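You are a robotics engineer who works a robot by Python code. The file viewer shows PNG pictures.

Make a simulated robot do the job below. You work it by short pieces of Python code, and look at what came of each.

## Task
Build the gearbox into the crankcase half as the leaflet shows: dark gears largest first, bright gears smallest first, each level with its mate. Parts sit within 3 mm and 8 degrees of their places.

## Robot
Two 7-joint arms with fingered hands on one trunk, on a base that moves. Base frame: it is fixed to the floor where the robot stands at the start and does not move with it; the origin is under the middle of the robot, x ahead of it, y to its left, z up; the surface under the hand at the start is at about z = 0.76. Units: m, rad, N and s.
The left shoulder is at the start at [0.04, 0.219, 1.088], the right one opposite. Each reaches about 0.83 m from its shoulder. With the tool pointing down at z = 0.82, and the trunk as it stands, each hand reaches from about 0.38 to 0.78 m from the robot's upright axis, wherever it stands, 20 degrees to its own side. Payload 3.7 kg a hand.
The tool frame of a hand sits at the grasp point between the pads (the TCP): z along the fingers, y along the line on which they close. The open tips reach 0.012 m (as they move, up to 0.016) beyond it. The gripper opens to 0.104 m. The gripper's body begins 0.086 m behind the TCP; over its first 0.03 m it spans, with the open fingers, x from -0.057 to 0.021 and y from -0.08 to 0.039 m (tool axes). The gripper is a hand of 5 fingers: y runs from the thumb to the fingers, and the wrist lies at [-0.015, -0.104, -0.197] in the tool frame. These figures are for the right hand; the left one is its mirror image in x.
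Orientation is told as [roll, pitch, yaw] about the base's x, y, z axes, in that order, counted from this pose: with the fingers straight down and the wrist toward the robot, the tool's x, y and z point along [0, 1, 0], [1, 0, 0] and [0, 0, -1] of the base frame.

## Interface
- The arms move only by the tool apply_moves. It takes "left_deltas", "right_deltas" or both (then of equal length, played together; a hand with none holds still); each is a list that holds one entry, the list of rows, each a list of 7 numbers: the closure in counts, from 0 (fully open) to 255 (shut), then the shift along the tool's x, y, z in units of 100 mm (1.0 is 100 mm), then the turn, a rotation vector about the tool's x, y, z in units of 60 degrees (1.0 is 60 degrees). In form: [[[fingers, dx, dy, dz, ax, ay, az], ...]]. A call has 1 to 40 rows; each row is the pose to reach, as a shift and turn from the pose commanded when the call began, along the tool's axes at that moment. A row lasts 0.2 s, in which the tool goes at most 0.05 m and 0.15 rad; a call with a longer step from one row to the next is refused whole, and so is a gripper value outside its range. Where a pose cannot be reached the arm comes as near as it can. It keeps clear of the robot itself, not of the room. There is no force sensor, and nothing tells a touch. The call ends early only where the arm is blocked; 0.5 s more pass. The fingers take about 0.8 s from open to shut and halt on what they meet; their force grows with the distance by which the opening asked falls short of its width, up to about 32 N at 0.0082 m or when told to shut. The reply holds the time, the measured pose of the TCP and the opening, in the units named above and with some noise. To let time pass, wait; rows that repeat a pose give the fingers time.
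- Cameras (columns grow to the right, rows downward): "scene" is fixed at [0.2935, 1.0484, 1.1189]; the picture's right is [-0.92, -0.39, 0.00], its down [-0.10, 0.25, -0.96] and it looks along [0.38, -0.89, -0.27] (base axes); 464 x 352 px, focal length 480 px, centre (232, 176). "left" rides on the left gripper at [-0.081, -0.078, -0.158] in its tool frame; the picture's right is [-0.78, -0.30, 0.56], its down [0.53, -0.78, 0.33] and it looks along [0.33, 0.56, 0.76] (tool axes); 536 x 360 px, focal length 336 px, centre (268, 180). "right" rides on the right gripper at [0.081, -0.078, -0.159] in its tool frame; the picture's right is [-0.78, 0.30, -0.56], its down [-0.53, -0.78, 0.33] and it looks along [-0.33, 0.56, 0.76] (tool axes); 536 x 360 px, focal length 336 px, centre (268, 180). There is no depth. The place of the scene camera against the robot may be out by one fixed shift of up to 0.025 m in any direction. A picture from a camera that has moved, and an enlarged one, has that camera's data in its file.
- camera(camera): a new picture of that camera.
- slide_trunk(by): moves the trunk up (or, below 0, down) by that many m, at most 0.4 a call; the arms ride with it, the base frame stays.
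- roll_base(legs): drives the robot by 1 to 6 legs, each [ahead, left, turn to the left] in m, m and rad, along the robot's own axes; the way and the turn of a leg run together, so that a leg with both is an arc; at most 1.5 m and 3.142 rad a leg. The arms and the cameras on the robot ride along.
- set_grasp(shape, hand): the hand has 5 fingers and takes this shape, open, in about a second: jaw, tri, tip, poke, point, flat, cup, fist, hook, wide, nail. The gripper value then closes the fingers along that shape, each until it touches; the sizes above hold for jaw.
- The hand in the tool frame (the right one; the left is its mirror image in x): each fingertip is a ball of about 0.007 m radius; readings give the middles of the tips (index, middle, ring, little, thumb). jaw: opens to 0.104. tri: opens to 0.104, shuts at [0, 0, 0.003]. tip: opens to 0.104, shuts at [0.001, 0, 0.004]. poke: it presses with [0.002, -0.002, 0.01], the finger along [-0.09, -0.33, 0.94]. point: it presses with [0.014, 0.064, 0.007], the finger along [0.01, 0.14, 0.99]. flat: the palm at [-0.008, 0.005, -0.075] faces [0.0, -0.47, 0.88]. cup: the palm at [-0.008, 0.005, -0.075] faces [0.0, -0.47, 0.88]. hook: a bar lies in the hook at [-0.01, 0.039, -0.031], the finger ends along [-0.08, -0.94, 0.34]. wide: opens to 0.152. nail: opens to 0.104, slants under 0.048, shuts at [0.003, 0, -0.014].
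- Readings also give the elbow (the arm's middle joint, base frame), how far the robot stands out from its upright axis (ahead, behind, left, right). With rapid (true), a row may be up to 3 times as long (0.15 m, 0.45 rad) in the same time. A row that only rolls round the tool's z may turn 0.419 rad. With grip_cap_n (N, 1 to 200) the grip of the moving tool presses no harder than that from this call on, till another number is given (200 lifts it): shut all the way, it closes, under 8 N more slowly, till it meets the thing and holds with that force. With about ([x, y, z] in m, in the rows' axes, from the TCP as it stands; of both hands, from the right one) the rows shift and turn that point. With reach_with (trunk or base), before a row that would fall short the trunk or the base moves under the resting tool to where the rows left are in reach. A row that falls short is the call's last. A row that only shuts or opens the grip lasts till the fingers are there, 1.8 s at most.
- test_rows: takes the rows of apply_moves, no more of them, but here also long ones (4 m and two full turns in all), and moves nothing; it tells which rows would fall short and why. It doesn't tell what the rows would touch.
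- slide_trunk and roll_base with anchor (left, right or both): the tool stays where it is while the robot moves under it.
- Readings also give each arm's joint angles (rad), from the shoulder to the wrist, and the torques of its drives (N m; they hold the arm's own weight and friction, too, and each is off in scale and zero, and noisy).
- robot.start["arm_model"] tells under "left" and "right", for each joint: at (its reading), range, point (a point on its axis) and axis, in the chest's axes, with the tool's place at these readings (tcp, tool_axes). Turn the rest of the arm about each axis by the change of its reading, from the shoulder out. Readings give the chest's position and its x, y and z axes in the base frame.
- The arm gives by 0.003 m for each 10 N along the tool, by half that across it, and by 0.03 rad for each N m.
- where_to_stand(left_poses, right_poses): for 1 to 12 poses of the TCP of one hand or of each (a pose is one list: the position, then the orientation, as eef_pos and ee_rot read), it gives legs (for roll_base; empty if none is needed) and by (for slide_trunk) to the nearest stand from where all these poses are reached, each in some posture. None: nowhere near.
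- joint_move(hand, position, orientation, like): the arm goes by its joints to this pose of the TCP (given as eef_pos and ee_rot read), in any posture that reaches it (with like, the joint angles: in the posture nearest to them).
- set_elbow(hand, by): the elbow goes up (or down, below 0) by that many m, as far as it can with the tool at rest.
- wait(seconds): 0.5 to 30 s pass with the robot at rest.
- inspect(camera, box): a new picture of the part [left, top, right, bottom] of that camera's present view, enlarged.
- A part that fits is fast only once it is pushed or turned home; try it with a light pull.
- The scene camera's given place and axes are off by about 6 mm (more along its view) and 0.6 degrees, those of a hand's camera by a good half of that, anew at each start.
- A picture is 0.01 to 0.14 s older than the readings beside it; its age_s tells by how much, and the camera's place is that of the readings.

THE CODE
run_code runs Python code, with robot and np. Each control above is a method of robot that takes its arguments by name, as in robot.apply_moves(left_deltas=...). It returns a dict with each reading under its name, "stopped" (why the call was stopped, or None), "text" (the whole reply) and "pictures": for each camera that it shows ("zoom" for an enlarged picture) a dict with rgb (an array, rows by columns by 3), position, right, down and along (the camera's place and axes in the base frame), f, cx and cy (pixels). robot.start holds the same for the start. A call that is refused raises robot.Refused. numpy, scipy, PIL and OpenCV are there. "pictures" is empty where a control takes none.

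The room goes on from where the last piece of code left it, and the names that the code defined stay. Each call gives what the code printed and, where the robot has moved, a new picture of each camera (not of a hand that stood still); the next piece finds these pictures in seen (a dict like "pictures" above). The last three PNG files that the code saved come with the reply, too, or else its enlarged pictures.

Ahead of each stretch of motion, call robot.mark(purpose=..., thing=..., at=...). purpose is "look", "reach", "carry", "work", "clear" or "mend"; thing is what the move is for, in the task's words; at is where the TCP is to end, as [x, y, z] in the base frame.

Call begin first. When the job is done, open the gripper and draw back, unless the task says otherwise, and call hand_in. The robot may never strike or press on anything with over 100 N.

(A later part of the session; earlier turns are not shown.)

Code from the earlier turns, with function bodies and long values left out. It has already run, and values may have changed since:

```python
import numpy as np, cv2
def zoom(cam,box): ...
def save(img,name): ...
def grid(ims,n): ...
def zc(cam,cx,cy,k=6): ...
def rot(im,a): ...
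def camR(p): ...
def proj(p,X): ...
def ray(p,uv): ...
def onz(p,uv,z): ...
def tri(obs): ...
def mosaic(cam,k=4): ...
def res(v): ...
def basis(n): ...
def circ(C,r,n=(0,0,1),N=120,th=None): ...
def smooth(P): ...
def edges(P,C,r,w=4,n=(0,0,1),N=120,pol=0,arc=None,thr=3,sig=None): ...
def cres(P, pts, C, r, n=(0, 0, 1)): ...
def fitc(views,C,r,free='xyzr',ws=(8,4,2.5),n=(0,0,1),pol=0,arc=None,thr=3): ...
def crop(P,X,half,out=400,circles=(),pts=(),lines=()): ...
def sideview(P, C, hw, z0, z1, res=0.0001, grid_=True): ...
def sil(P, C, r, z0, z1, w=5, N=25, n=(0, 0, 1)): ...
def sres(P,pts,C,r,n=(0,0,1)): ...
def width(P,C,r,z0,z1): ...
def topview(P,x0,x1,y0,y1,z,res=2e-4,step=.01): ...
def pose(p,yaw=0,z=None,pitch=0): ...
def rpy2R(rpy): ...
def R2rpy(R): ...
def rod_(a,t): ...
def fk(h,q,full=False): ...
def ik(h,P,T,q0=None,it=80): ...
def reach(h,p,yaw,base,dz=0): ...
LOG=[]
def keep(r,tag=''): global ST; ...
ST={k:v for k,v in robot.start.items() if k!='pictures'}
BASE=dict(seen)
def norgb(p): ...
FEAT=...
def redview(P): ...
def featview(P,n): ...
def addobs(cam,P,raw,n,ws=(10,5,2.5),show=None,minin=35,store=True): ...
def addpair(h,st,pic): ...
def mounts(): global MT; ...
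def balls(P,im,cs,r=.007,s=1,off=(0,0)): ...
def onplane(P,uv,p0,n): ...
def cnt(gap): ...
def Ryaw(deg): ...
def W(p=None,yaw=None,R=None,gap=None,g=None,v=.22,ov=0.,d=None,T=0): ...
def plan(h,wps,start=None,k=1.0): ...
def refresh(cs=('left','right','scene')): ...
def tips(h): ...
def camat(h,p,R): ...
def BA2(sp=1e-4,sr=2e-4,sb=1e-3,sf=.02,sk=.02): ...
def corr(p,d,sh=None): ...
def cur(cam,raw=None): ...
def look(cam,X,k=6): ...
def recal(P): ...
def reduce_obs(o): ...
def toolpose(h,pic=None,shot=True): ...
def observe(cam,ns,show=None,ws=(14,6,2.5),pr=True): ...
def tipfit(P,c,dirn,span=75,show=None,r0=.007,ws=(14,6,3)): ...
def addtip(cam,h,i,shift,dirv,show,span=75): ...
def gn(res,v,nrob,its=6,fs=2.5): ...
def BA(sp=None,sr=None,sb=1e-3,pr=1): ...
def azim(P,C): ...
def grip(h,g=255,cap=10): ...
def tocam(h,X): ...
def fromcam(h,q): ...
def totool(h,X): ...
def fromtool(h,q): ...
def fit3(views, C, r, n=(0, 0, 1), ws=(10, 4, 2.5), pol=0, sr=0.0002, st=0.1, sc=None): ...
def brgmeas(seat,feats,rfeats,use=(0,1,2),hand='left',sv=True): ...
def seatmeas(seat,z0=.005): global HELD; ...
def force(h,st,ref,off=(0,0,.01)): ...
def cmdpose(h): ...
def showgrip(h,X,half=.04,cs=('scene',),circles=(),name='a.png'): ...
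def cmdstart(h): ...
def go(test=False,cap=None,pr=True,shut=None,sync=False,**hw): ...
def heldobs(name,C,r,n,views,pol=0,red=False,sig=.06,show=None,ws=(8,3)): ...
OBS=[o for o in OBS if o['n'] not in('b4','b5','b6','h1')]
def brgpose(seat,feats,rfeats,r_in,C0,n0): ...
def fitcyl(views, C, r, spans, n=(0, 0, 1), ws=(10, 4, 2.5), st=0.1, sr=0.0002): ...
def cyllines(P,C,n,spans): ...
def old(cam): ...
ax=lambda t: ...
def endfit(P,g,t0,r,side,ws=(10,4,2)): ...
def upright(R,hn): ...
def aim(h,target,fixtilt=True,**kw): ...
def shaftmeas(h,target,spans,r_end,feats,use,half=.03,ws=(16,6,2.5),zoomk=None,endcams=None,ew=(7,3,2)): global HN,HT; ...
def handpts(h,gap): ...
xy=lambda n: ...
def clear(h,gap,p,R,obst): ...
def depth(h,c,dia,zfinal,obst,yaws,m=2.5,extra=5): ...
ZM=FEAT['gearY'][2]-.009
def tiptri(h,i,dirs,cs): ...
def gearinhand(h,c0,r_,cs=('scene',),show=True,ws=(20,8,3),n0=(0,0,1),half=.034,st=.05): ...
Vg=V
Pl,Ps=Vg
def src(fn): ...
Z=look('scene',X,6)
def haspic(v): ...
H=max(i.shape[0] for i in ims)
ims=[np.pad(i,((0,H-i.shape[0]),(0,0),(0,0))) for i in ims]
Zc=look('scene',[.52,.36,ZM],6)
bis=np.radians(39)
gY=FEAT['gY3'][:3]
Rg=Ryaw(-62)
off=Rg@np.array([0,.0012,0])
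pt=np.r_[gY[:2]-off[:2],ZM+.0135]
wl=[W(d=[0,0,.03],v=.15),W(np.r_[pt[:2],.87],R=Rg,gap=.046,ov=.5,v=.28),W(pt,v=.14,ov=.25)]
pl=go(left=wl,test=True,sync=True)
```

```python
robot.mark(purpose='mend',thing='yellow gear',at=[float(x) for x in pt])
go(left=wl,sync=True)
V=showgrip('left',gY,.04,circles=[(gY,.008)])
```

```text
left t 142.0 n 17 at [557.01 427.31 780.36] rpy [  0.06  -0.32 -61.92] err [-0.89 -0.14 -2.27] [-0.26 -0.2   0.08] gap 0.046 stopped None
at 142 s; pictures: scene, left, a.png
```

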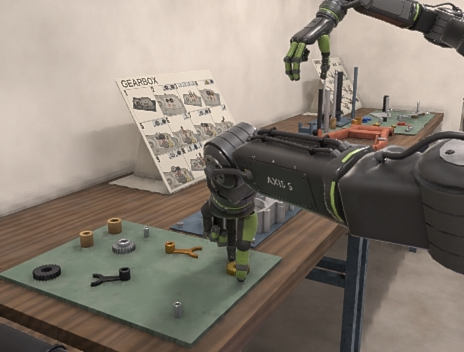

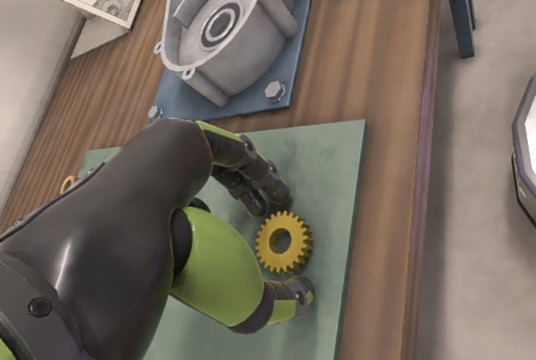

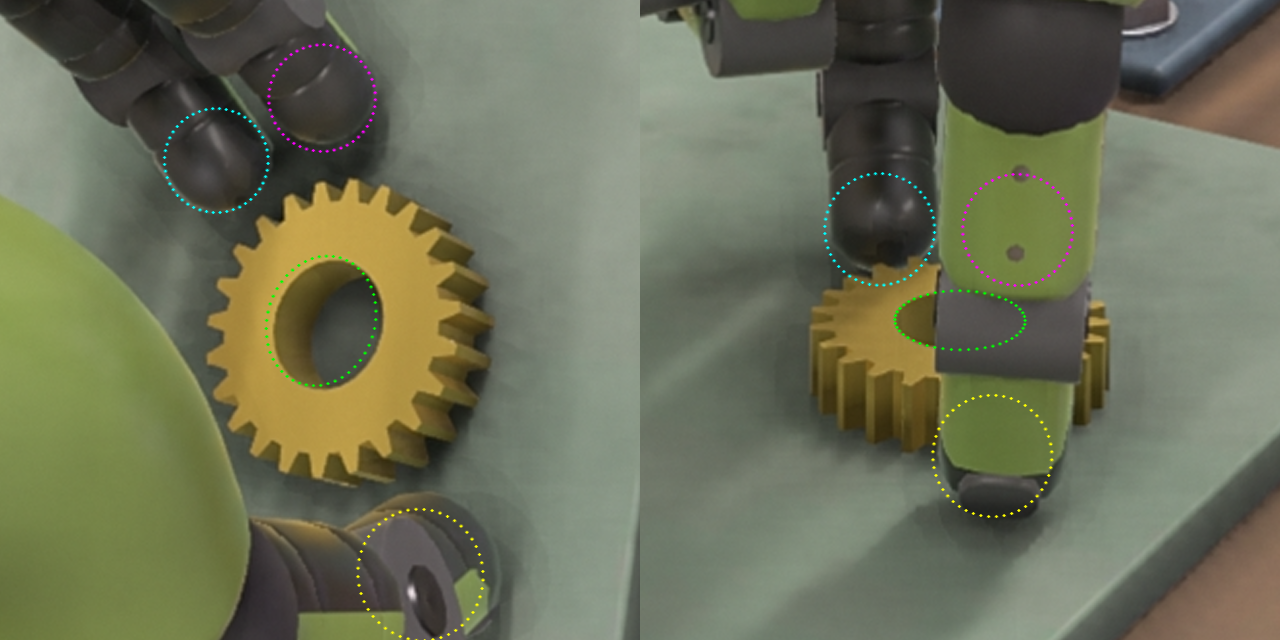

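```python
sh_=[]
observe('left',['gY3','crankI'],sh_); observe('scene',['forkO','forkB','D4','B3'],sh_)
OBS.append if False else None
# keep the earlier scene view of the gear as an observation
addobs('scene',Z,Z['raw'],'gY3')
BA(pr=0); print(FEAT['gY3']*1000, toolpose('left')[0]*1000, totool('left',FEAT['gY3'][:3])*1000)
Pc=look('left',[.515,.355,ZM],4)
save(topview(Pc,.495,.55,.335,.39,ZM,res=1e-4),'a.png')
print(force('left',ST,LOG[-6][1]), cmdpose('left')*1000)
```

```text
left gY3 ok [-1.13  0.52] dr -0.02 med 0.14 [120]
left crankI ok [-1.48  1.74] dr 0.01 med 0.31 [86]
scene forkO ok [-0.04  0.09] dr -0.14 med 0.29 [120]
scene forkB ok [-0.02  0.11] dr -0.11 med 0.26 [120]
scene D4 ok [-0.09  0.07] dr -0.02 med 0.11 [120]
scene B3 BAD [-2.93  2.4 ] dr 1.73 med 0.45 [70]
[558.4859 426.3318 777.9703   8.0112] [557.5189 426.8768 781.1016] [0.5932 0.918  3.1374]
(array([-1.9, -0.5,  2.2]), array([-0.25,  0.58, -0.1 , -0.8 ,  0.23,  0.05, -0.09])) [1.0446 0.4664 0.8491]
at 142 s; pictures: scene, a.png
```

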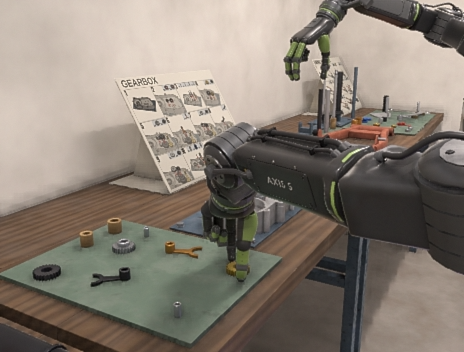

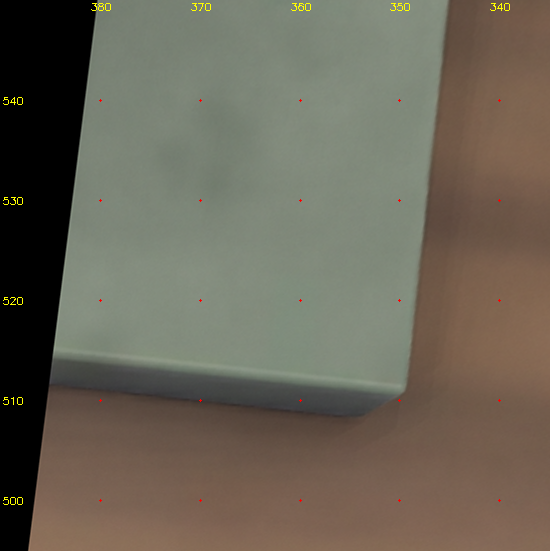

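```python
CL=np.array([.5107,.3494]); gt=CL+.0118*np.array([np.cos(bis),np.sin(bis)])
pt=np.r_[gt-off[:2],.7815]
robot.mark(purpose='mend',thing='yellow gear',at=[float(x) for x in pt])
grip('left',255,2.5)
f0,V0=gearinhand('left',FEAT['gY3'][:3],.008,cs=(),show=False,st=.01)
go(left=[W(pt,R=Rg,v=.1)],sync=True)
c0=fromtool('left',np.array([0,.001,.0032])); c0[2]=.778
f,V=gearinhand('left',c0,.008,cs=(),show=False,st=.02)
V=showgrip('left',f['C'],.04,circles=[(f['C'],.008)])
d_=f['C'][:2]-CL; print('inside edges',d_@[np.cos(bis-np.pi/4),np.sin(bis-np.pi/4)]*1000,d_@[np.cos(bis+np.pi/4),np.sin(bis+np.pi/4)]*1000, np.array(ST['left_fingertips'])[[0,1,4]]*1000)
```

```text
t 143.3 gap 0.0274 [[-0.0091, 0.0181, 0.0044], [0.0096, 0.0189, 0.0039], [0.0002, -0.0225, 0.0034]] None
C [556.6953 428.4155 777.4216] dia 16.00 tilt [-0.0718  0.0102] [np.float64(0.13)] in hand [ 0.4777 -1.4777  3.4688]
left t 144.8 n 6 at [518.78 357.3  782.16] rpy [  0.25   0.38 -61.85] err [-0.52 -0.59  0.66] [ 0.46 -0.04  0.14] gap 0.0229 stopped None
C [518.7137 359.2188 777.81  ] dia 16.00 tilt [-0.0805 -0.07  ] [np.float64(0.12)] in hand [ 0.8231 -1.696   4.3653]
inside edges 6.943474507468704 10.602643455427454 [[ -8.8  17.6   3. ]
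 [  9.6  18.9   3.9]
 [  0.2 -22.5   3.4]]
at 145 s; pictures: scene, left, a.png
```

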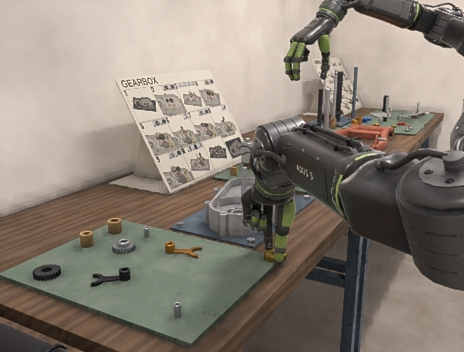

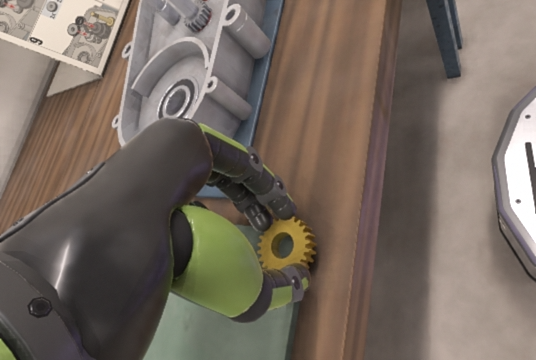

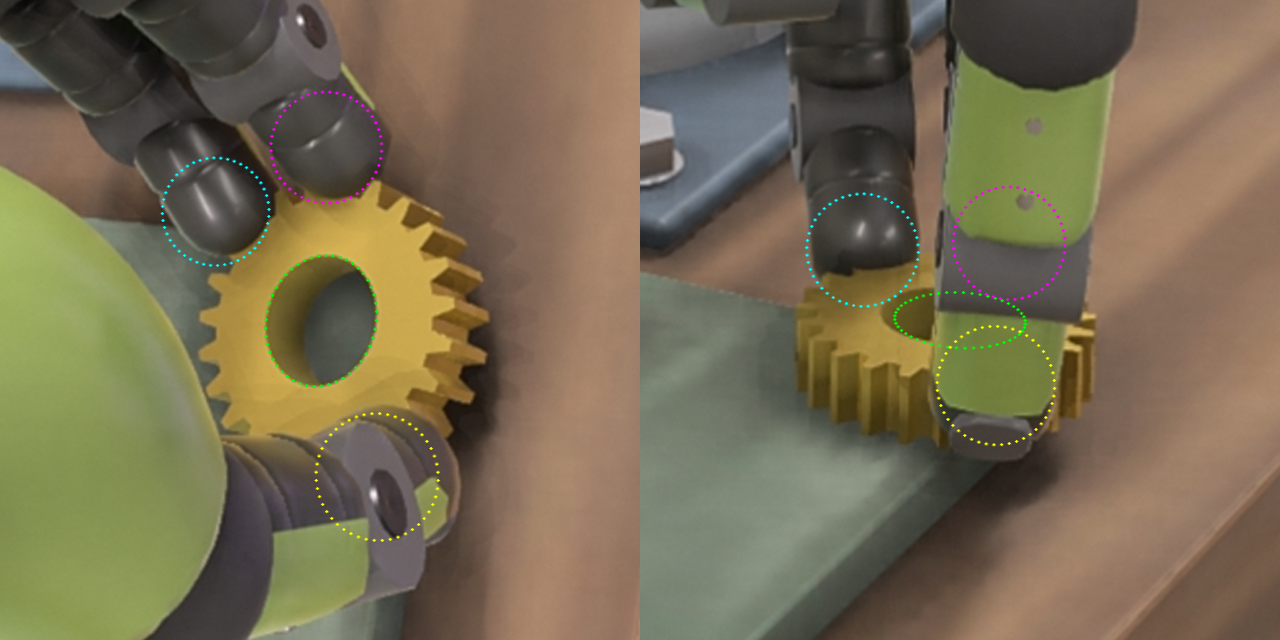

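```python
sh_=[]
observe('left',['crankI','dowN'],sh_); BA(pr=0)
c0=f['C'].copy(); c0[2]=.778
Pg=look('left',c0,2.5); g=fitc([look('left',c0,5)],c0,.008,free='xy',ws=(20,8,3)); print(g['C']*1000,g['med'], toolpose('left')[0]*1000, totool('left',g['C'])*1000)
im=topview(Pg,.49,.56,.325,.405,ZM,res=1e-4)
def tv(pt_,x1=.56,y1=.405,res=1e-4): return (int((y1-pt_[1])/res),int((x1-pt_[0])/res))
e1=np.array([np.cos(bis-np.pi/4),np.sin(bis-np.pi/4)]); e2=np.array([-e1[1],e1[0]])
for e in (e1,e2): cv2.line(im,tv(CL),tv(CL+e*.06),(255,255,0),1)
cv2.circle(im,tv(g['C']),155,(0,255,255),1); cv2.circle(im,tv(g['C']),80,(0,255,255),1)
for t in tips('left')[[0,1,4]]: cv2.circle(im,tv(t),65,(255,0,255),1)
save(im,'a.png'); d_=g['C'][:2]-CL; print(d_@e1*1000,d_@e2*1000)
```

```text
left crankI ok [-2.1   0.69] dr 0.21 med 0.38 [85]
left dowN ok [-2.27  0.74] dr -0.11 med 0.24 [99]
[520.0796 359.2814 778.    ] 0.19245583273100422 [519.9024 357.33   782.6826] [ 1.0558 -1.6061  4.698 ]
8.295320293694806 10.807660438042582
at 145 s; pictures: a.png
```

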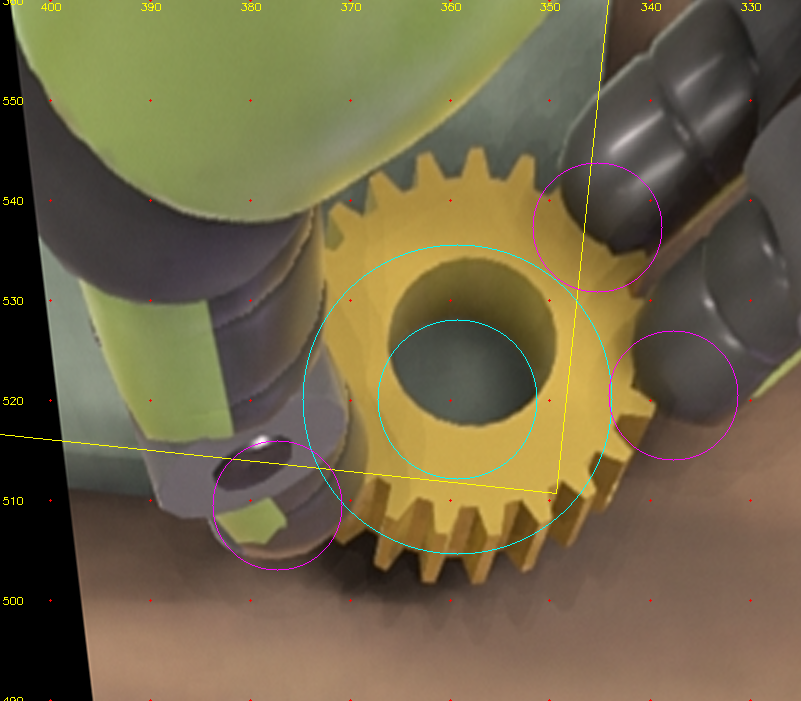

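```python
p,R=toolpose('left'); d=np.r_[-.0035*e2-.0008*e1,0]
p1=p+d; p2=np.r_[p1[:2]+(Rg@np.array([.0005,-.0006,0]))[:2],.778]
robot.mark(purpose='mend',thing='yellow gear',at=[float(x) for x in p2])
go(left=[W(p1,R=Rg,T=.4),W(gap=.035,T=.4),W(p2,T=.4,ov=.3)],sync=True)
observe('left',['crankI','dowN']); BA(pr=0)
g=fitc([look('left',c0+d,5)],c0+d,.008,free='xy',ws=(20,8,3)); print(g['C']*1000,g['med'], toolpose('left')[0]*1000, totool('left',g['C'])*1000)
d_=g['C'][:2]-CL; print(d_@e1*1000,d_@e2*1000)
V=showgrip('left',g['C'],.04,circles=[(g['C'],.008)])
```

```text
left t 146.9 n 6 at [517.98 354.5  780.06] rpy [ -0.37  -0.11 -62.44] err [-0.92 -0.2   2.06] [-0.26  0.28 -0.44] gap 0.0336 stopped None
left crankI ok [-1.17  1.29] dr 0.31 med 0.37 [76]
left dowN ok [-1.62  1.28] dr -0.09 med 0.23 [101]
[519.315  355.1812 778.    ] 0.21948450388266855 [518.5883 353.8811 780.4281] [ 1.2613 -0.8212  2.4184]
7.963456703061169 6.650061963561468
at 147 s; pictures: scene, left, a.png
```

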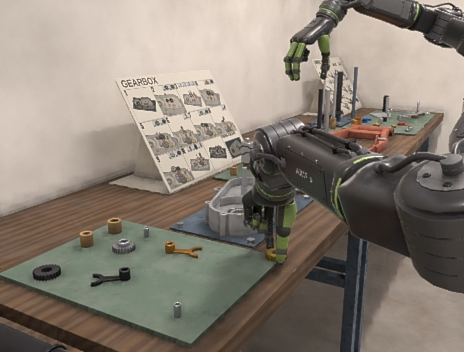

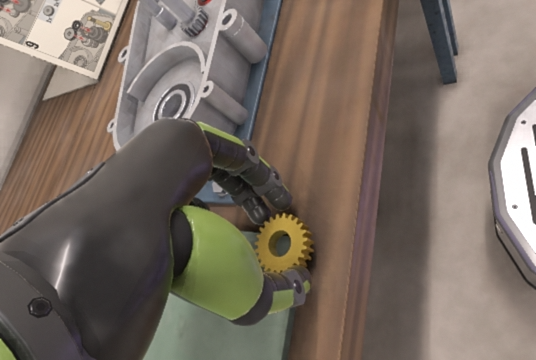

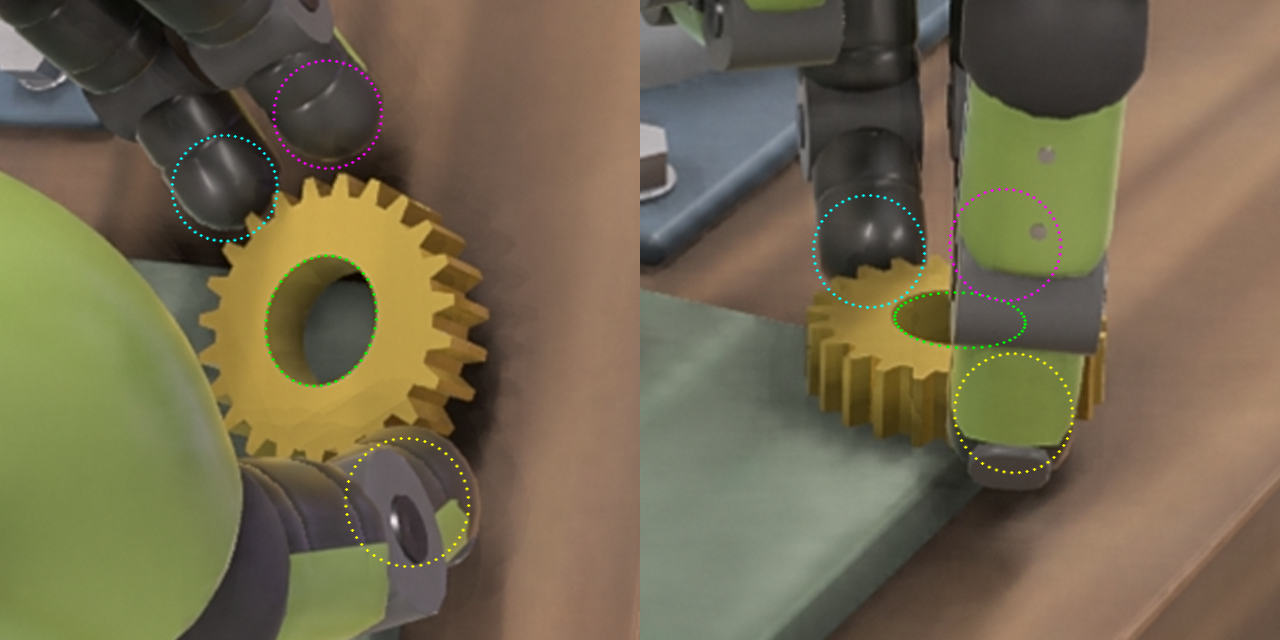

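```python
gc=g['C'].copy(); p2=np.r_[gc[:2]-(Rg@np.array([0,-.001,0]))[:2],.7772]
robot.mark(purpose='reach',thing='yellow gear',at=[float(x) for x in p2])
go(left=[W(p2,R=Rg,T=.4)],sync=True,shut='left',cap=5)
observe('left',['crankI','dowN']); BA(pr=0)
f,V=gearinhand('left',gc,.008,cs=(),show=False,st=.03); print(toolpose('left')[0]*1000,np.array(ST['left_fingertips'])[[0,1,4]]*1000)
V=showgrip('left',f['C'],.04,circles=[(f['C'],.008)]); VY0=V
```

```text
left t 148.4 n 2 at [518.53 356.04 778.65] rpy [  0.06  -0.18 -61.87] err [-1.25  1.74  1.45] [-0.13 -0.13  0.13] gap 0.025 stopped None
left crankI ok [-0.21  1.58] dr 0.30 med 0.41 [87]
left dowN ok [-0.57  1.22] dr -0.07 med 0.24 [95]
C [518.8572 355.6501 778.4227] dia 16.00 tilt [-0.2704 -1.1527] [np.float64(0.13)] in hand [ 0.4955 -0.4702  0.3431]
[518.641  355.0027 778.7668] [[ -8.4  19.    4.6]
 [  8.   19.8   4. ]
 [ -0.2 -22.5   2.3]]
at 148 s; pictures: scene, left, a.png
```

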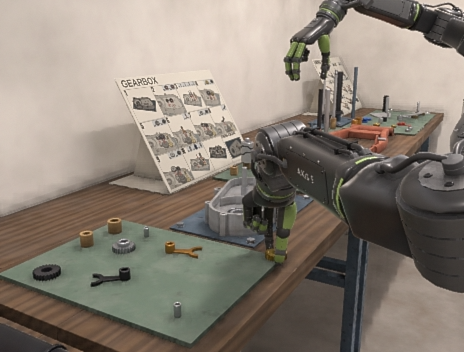

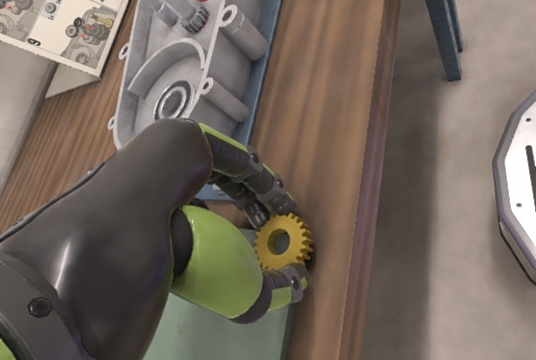

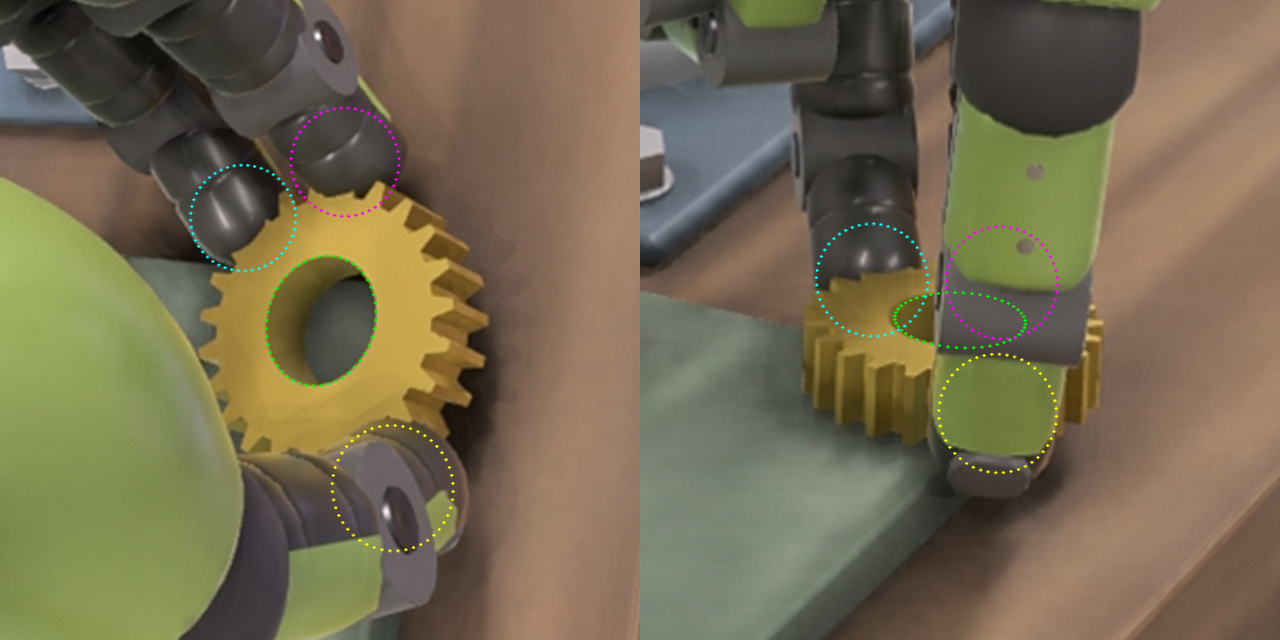

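```python
HG=totool('left',f['C']); p,R=toolpose('left')
robot.mark(purpose='carry',thing='yellow gear',at=[.616,.066,.89])
go(left=[W(d=[.004,0,.02],T=.6)],sync=True)
f,V=gearinhand('left',fromtool('left',HG),.008,cs=(),show=False,st=.05); print(np.array(ST['left_fingertips'])[[0,1,4]]*1000)
V=showgrip('left',f['C'],.04,circles=[(f['C'],.008,f['n'])]); VY1=V
```

```text
left t 149.5 n 3 at [523.94 352.9  797.67] rpy [ -0.01  -0.18 -61.95] err [ 0.43 -1.79  0.72] [-0.03  0.05 -0.07] gap 0.0257 stopped None
C [526.7949 354.409  795.4985] dia 16.00 tilt [3.6604 0.4421] [np.float64(0.12)] in hand [3.2287 0.0065 2.1714]
[[ -9.2  18.4   3.1]
 [  8.6  19.8   3.8]
 [  0.2 -21.5   3.1]]
at 149 s; pictures: scene, left, a.png
```

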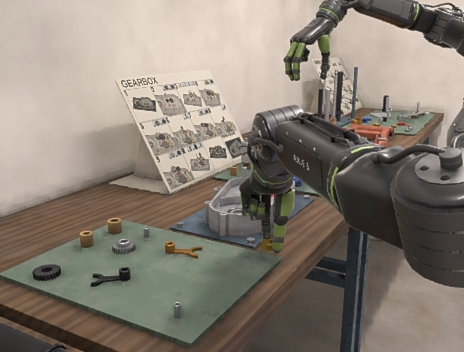

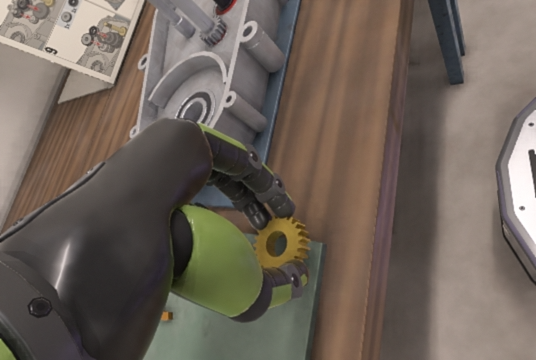

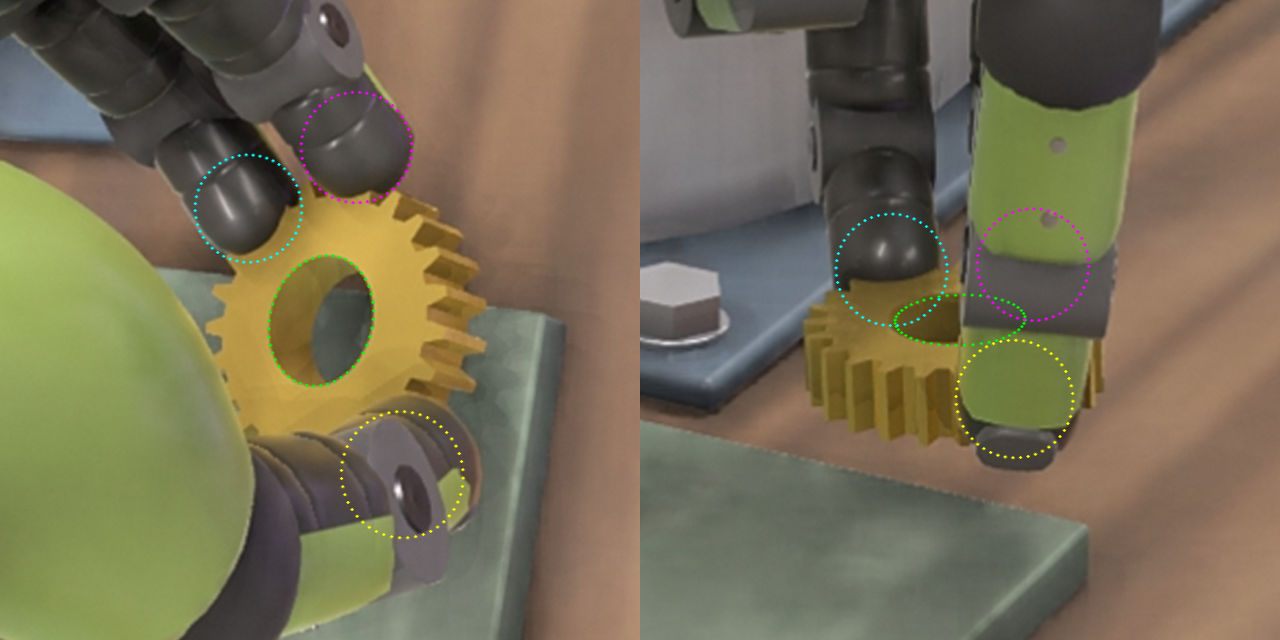

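```python
def fixcrop(P,box=(235,180,335,300),k=7):
    # crop in the pixel frame of the un-zoomed hand camera
    B=BASE[P['cam']]; raw=P['raw']; s=raw['f']/B['f']
    M=np.array([[k/s,0,k*(B['cx']-raw['cx']/s-box[0])],[0,k/s,k*(B['cy']-raw['cy']/s-box[1])]])
    return cv2.warpAffine(raw['rgb'],M,((box[2]-box[0])*k,(box[3]-box[1])*k),flags=cv2.INTER_CUBIC)
a_=fixcrop(VY0[0]); b_=fixcrop(VY1[0])
ga=cv2.cvtColor(a_,cv2.COLOR_RGB2GRAY); gb=cv2.cvtColor(b_,cv2.COLOR_RGB2GRAY)
save(grid([a_,b_,np.dstack([ga,gb,gb])],3),'a.png')
print(VY0[0]['raw']['f'],VY0[0]['raw']['cx'],VY1[0]['raw']['cx'])
```

```text
800.4 243.0 247.8
at 149 s; pictures: none, as the robot has not moved
```

```python
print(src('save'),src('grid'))
im=np.hstack([a_,b_,np.dstack([ga,gb,gb])]); print(im.shape)
save(im[:, :],'c.png')
```

```text
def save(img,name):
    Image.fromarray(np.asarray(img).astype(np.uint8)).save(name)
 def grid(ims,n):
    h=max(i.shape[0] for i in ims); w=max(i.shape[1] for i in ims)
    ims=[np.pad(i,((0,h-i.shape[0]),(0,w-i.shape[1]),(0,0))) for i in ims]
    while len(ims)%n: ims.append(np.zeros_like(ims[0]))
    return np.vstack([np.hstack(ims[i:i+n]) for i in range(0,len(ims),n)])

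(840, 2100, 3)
at 149 s; pictures: none, as the robot has not moved
```

```python
save(cv2.resize(im,None,fx=.85,fy=.85,interpolation=cv2.INTER_AREA),'c.png')
```

```text
at 149 s; pictures: c.png
```

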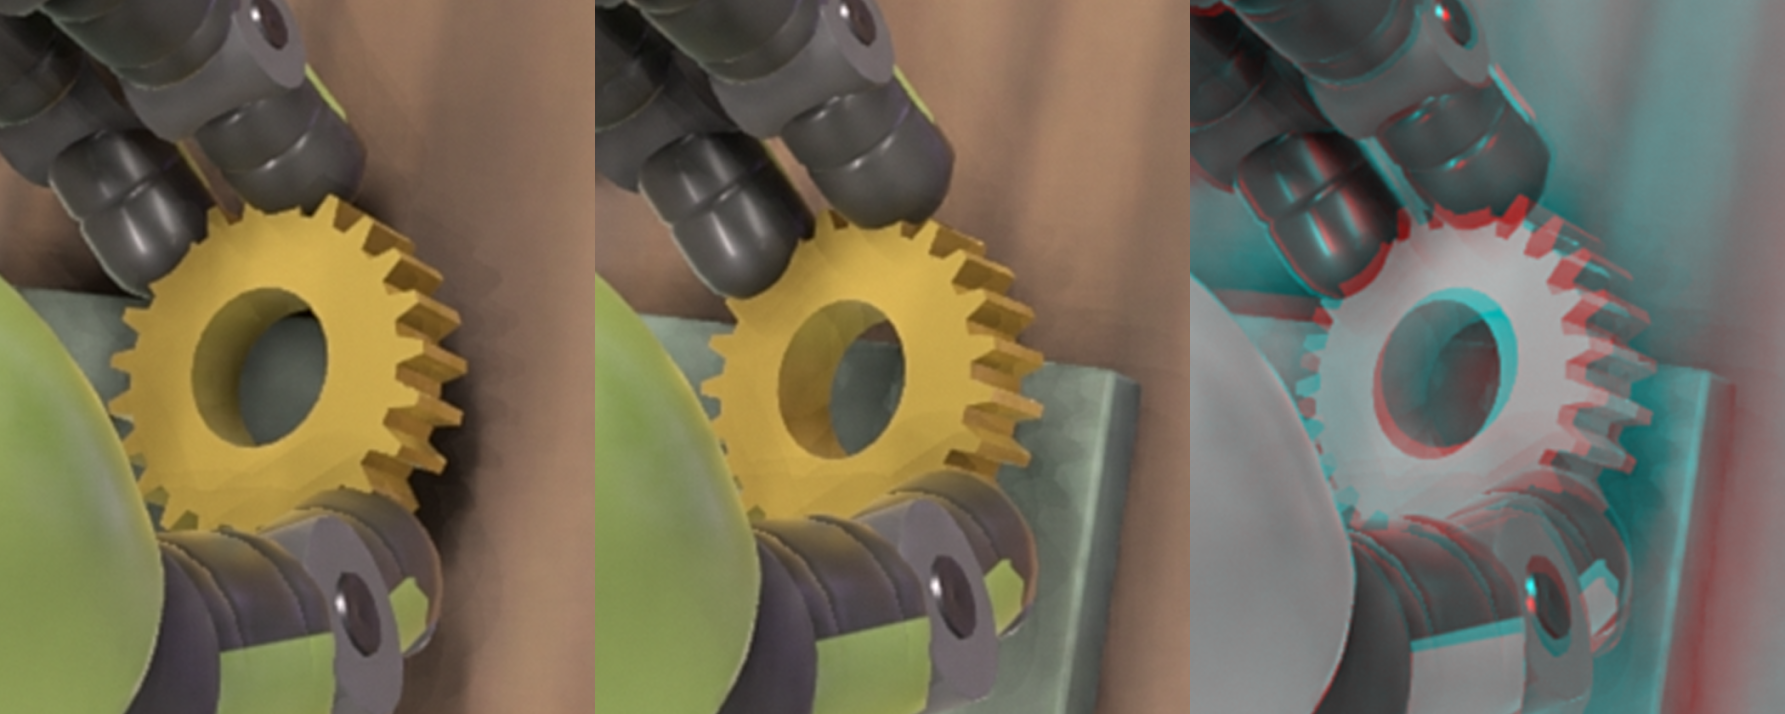

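```python
HG=totool('left',f['C']); n0=f['n']
pt=np.array([.5235,.3605,.7855])
robot.mark(purpose='mend',thing='yellow gear',at=[float(x) for x in pt])
go(left=[W(pt,T=.4)],sync=True)
f,V=gearinhand('left',fromtool('left',HG),.008,cs=(),show=False,st=.08,n0=n0); print(np.array(ST['left_fingertips'])[[0,1,4]]*1000)
V=showgrip('left',f['C'],.04,circles=[(f['C'],.008,f['n'])]); VY2=V
def cmp(P0,P1,name='c.png',box=(235,180,335,300)):
    a_=fixcrop(P0,box,6); b_=fixcrop(P1,box,6); ga=cv2.cvtColor(a_,cv2.COLOR_RGB2GRAY); gb=cv2.cvtColor(b_,cv2.COLOR_RGB2GRAY)
    im=np.hstack([a_,b_,np.dstack([ga,gb,gb])]); s=min(1,1800/im.shape[1]); save(cv2.resize(im,None,fx=s,fy=s,interpolation=cv2.INTER_AREA),name)
cmp(VY1[0],VY2[0])
```

```text
left t 150.4 n 2 at [523.49 360.22 785.64] rpy [ -0.04  -0.12 -61.94] err [-0.01 -0.28  0.14] [0.04 0.06 0.01] gap 0.0233 stopped None
C [526.5522 361.9293 783.0999] dia 16.00 tilt [3.311  1.6943] [np.float64(0.11)] in hand [ 3.5125 -0.0754  2.54  ]
[[ -9.2  18.4   3.1]
 [  8.6  19.8   3.8]
 [  0.3 -20.7   3.8]]
at 150 s; pictures: scene, left, a.png, c.png
```

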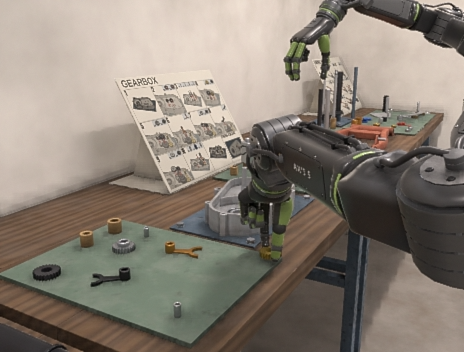

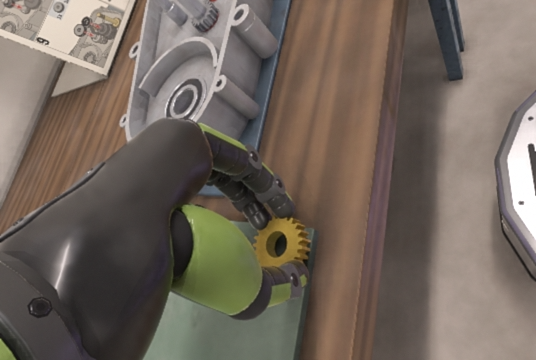

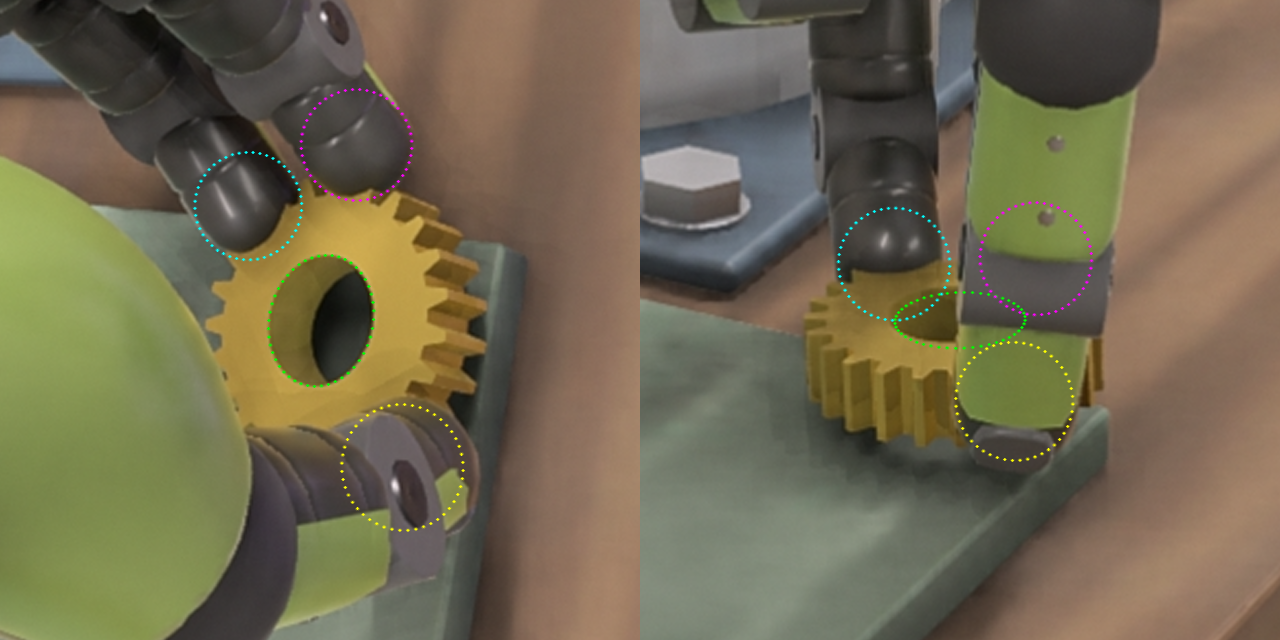

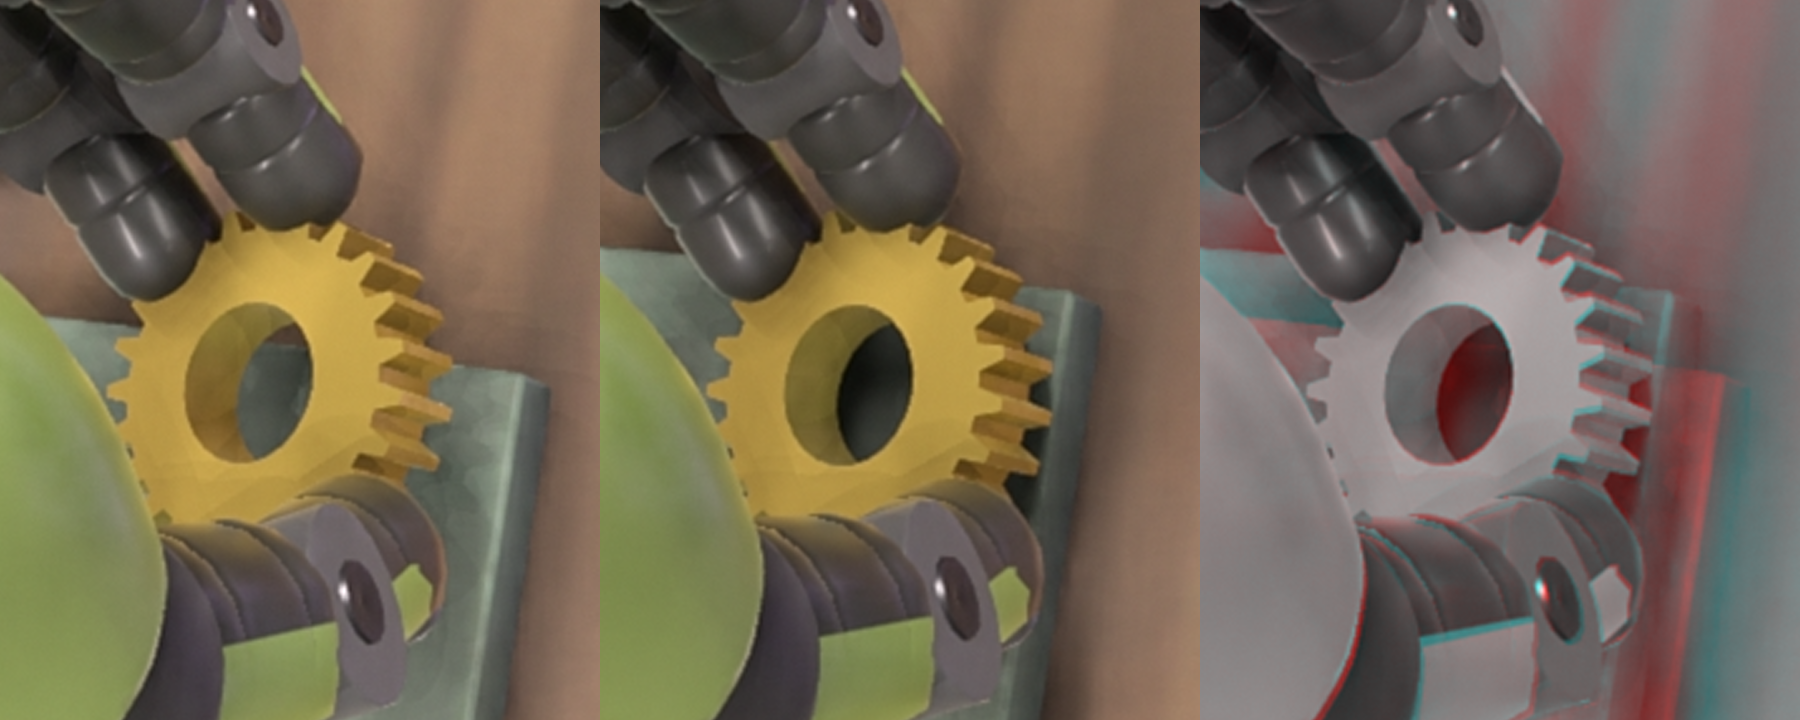

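```python
HG=totool('left',f['C']); n0=f['n']
keep(robot.wait(seconds=1.0),'wait'); refresh(('left','right'))
f,V=gearinhand('left',fromtool('left',HG),.008,cs=(),show=False,st=.08,n0=n0); print(ST['time_s'],np.array(ST['left_fingertips'])[[0,1,4]]*1000,ST['left_finger_gap'])
V=showgrip('left',f['C'],.04,circles=[(f['C'],.008,f['n'])]); VY3=V
cmp(VY2[0],VY3[0])
```

```text
C [526.2641 361.7875 783.5466] dia 16.00 tilt [3.2609 1.7365] [np.float64(0.11)] in hand [ 3.5273 -0.062   2.5647]
151.4 [[ -9.2  18.4   3.1]
 [  8.6  19.8   3.8]
 [  0.3 -20.7   3.8]] 0.0233
at 151 s; pictures: scene, a.png, c.png
```

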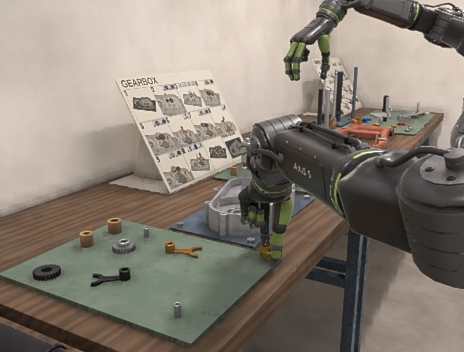

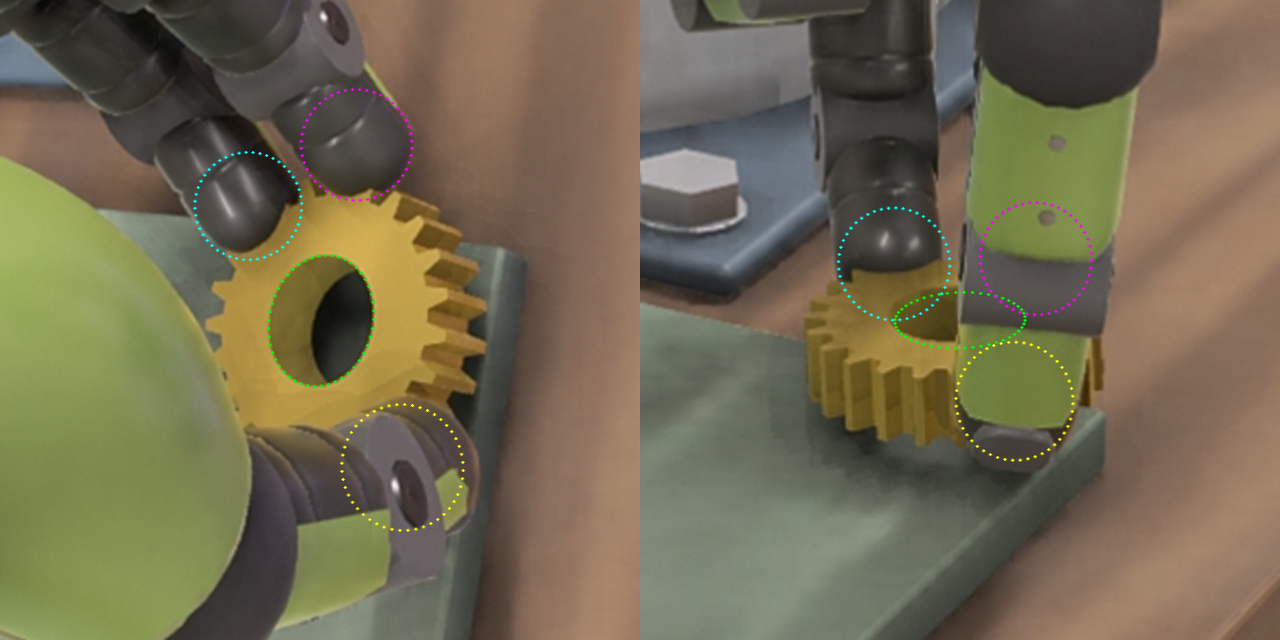

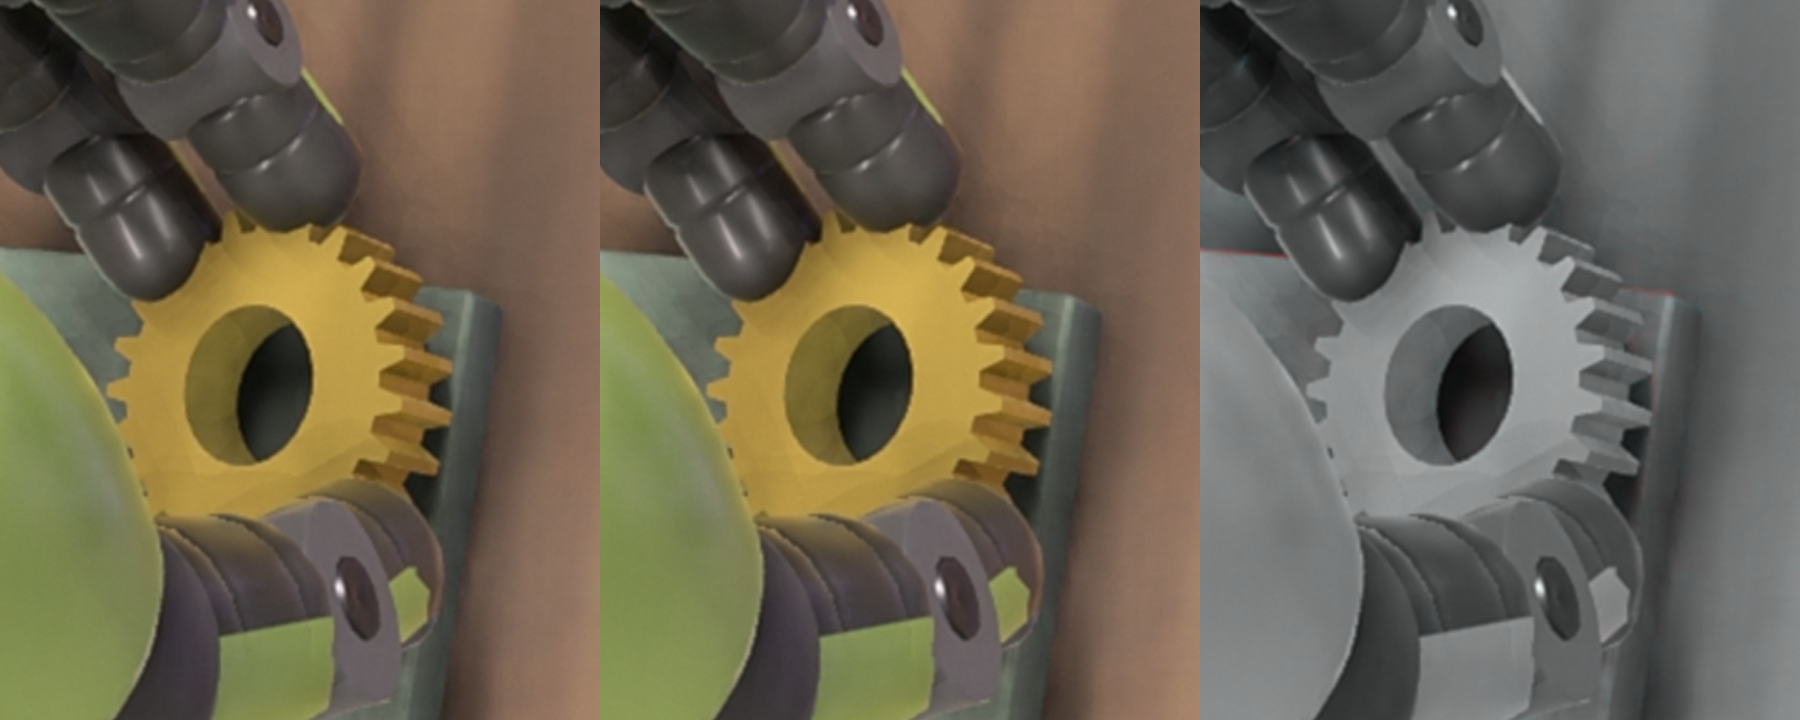

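```python
observe('left',['crankI','dowN'],pr=False); BA(pr=0)
HG=np.array([.0035,-.00006,.00256]); gc=np.r_[CL+.0078*e1+.0078*e2,.7783]
p1=gc-Rg@HG; p2=np.r_[gc[:2]-(Rg@np.array([0,-.0005,0]))[:2],.7762]
robot.mark(purpose='mend',thing='yellow gear',at=[float(x) for x in p2])
go(left=[W(p1+[0,0,.002],R=Rg,T=.4),W(p1,T=.4,ov=.5),W(gap=.036,T=.4),W(p2,T=.4,ov=.3)],sync=True)
observe('left',['crankI','dowN'],pr=False); BA(pr=0)
g=fitc([look('left',gc,5)],np.r_[gc[:2],.778],.008,free='xy',ws=(30,12,4)); print(g['C']*1000,g['med'], toolpose('left')[0]*1000, totool('left',g['C'])*1000)
d_=g['C'][:2]-CL; print(d_@e1*1000,d_@e2*1000, cmdpose('left')*1000)
V=showgrip('left',g['C'],.04,circles=[(g['C'],.008)])
```

```text
left t 153.6 n 7 at [518.9  355.56 778.01] rpy [ -0.01  -0.14 -61.92] err [-0.61 -0.34  1.81] [-0.13 -0.06  0.08] gap 0.0359 stopped None
[519.3221 356.04   778.    ] 0.19821541317697727 [519.0218 354.9208 778.2006] [ 0.7918 -0.8467  0.1983]
7.880772278498628 7.504920392499358 [ 0.5138  1.0759 -2.4824]
at 154 s; pictures: scene, left, a.png
```

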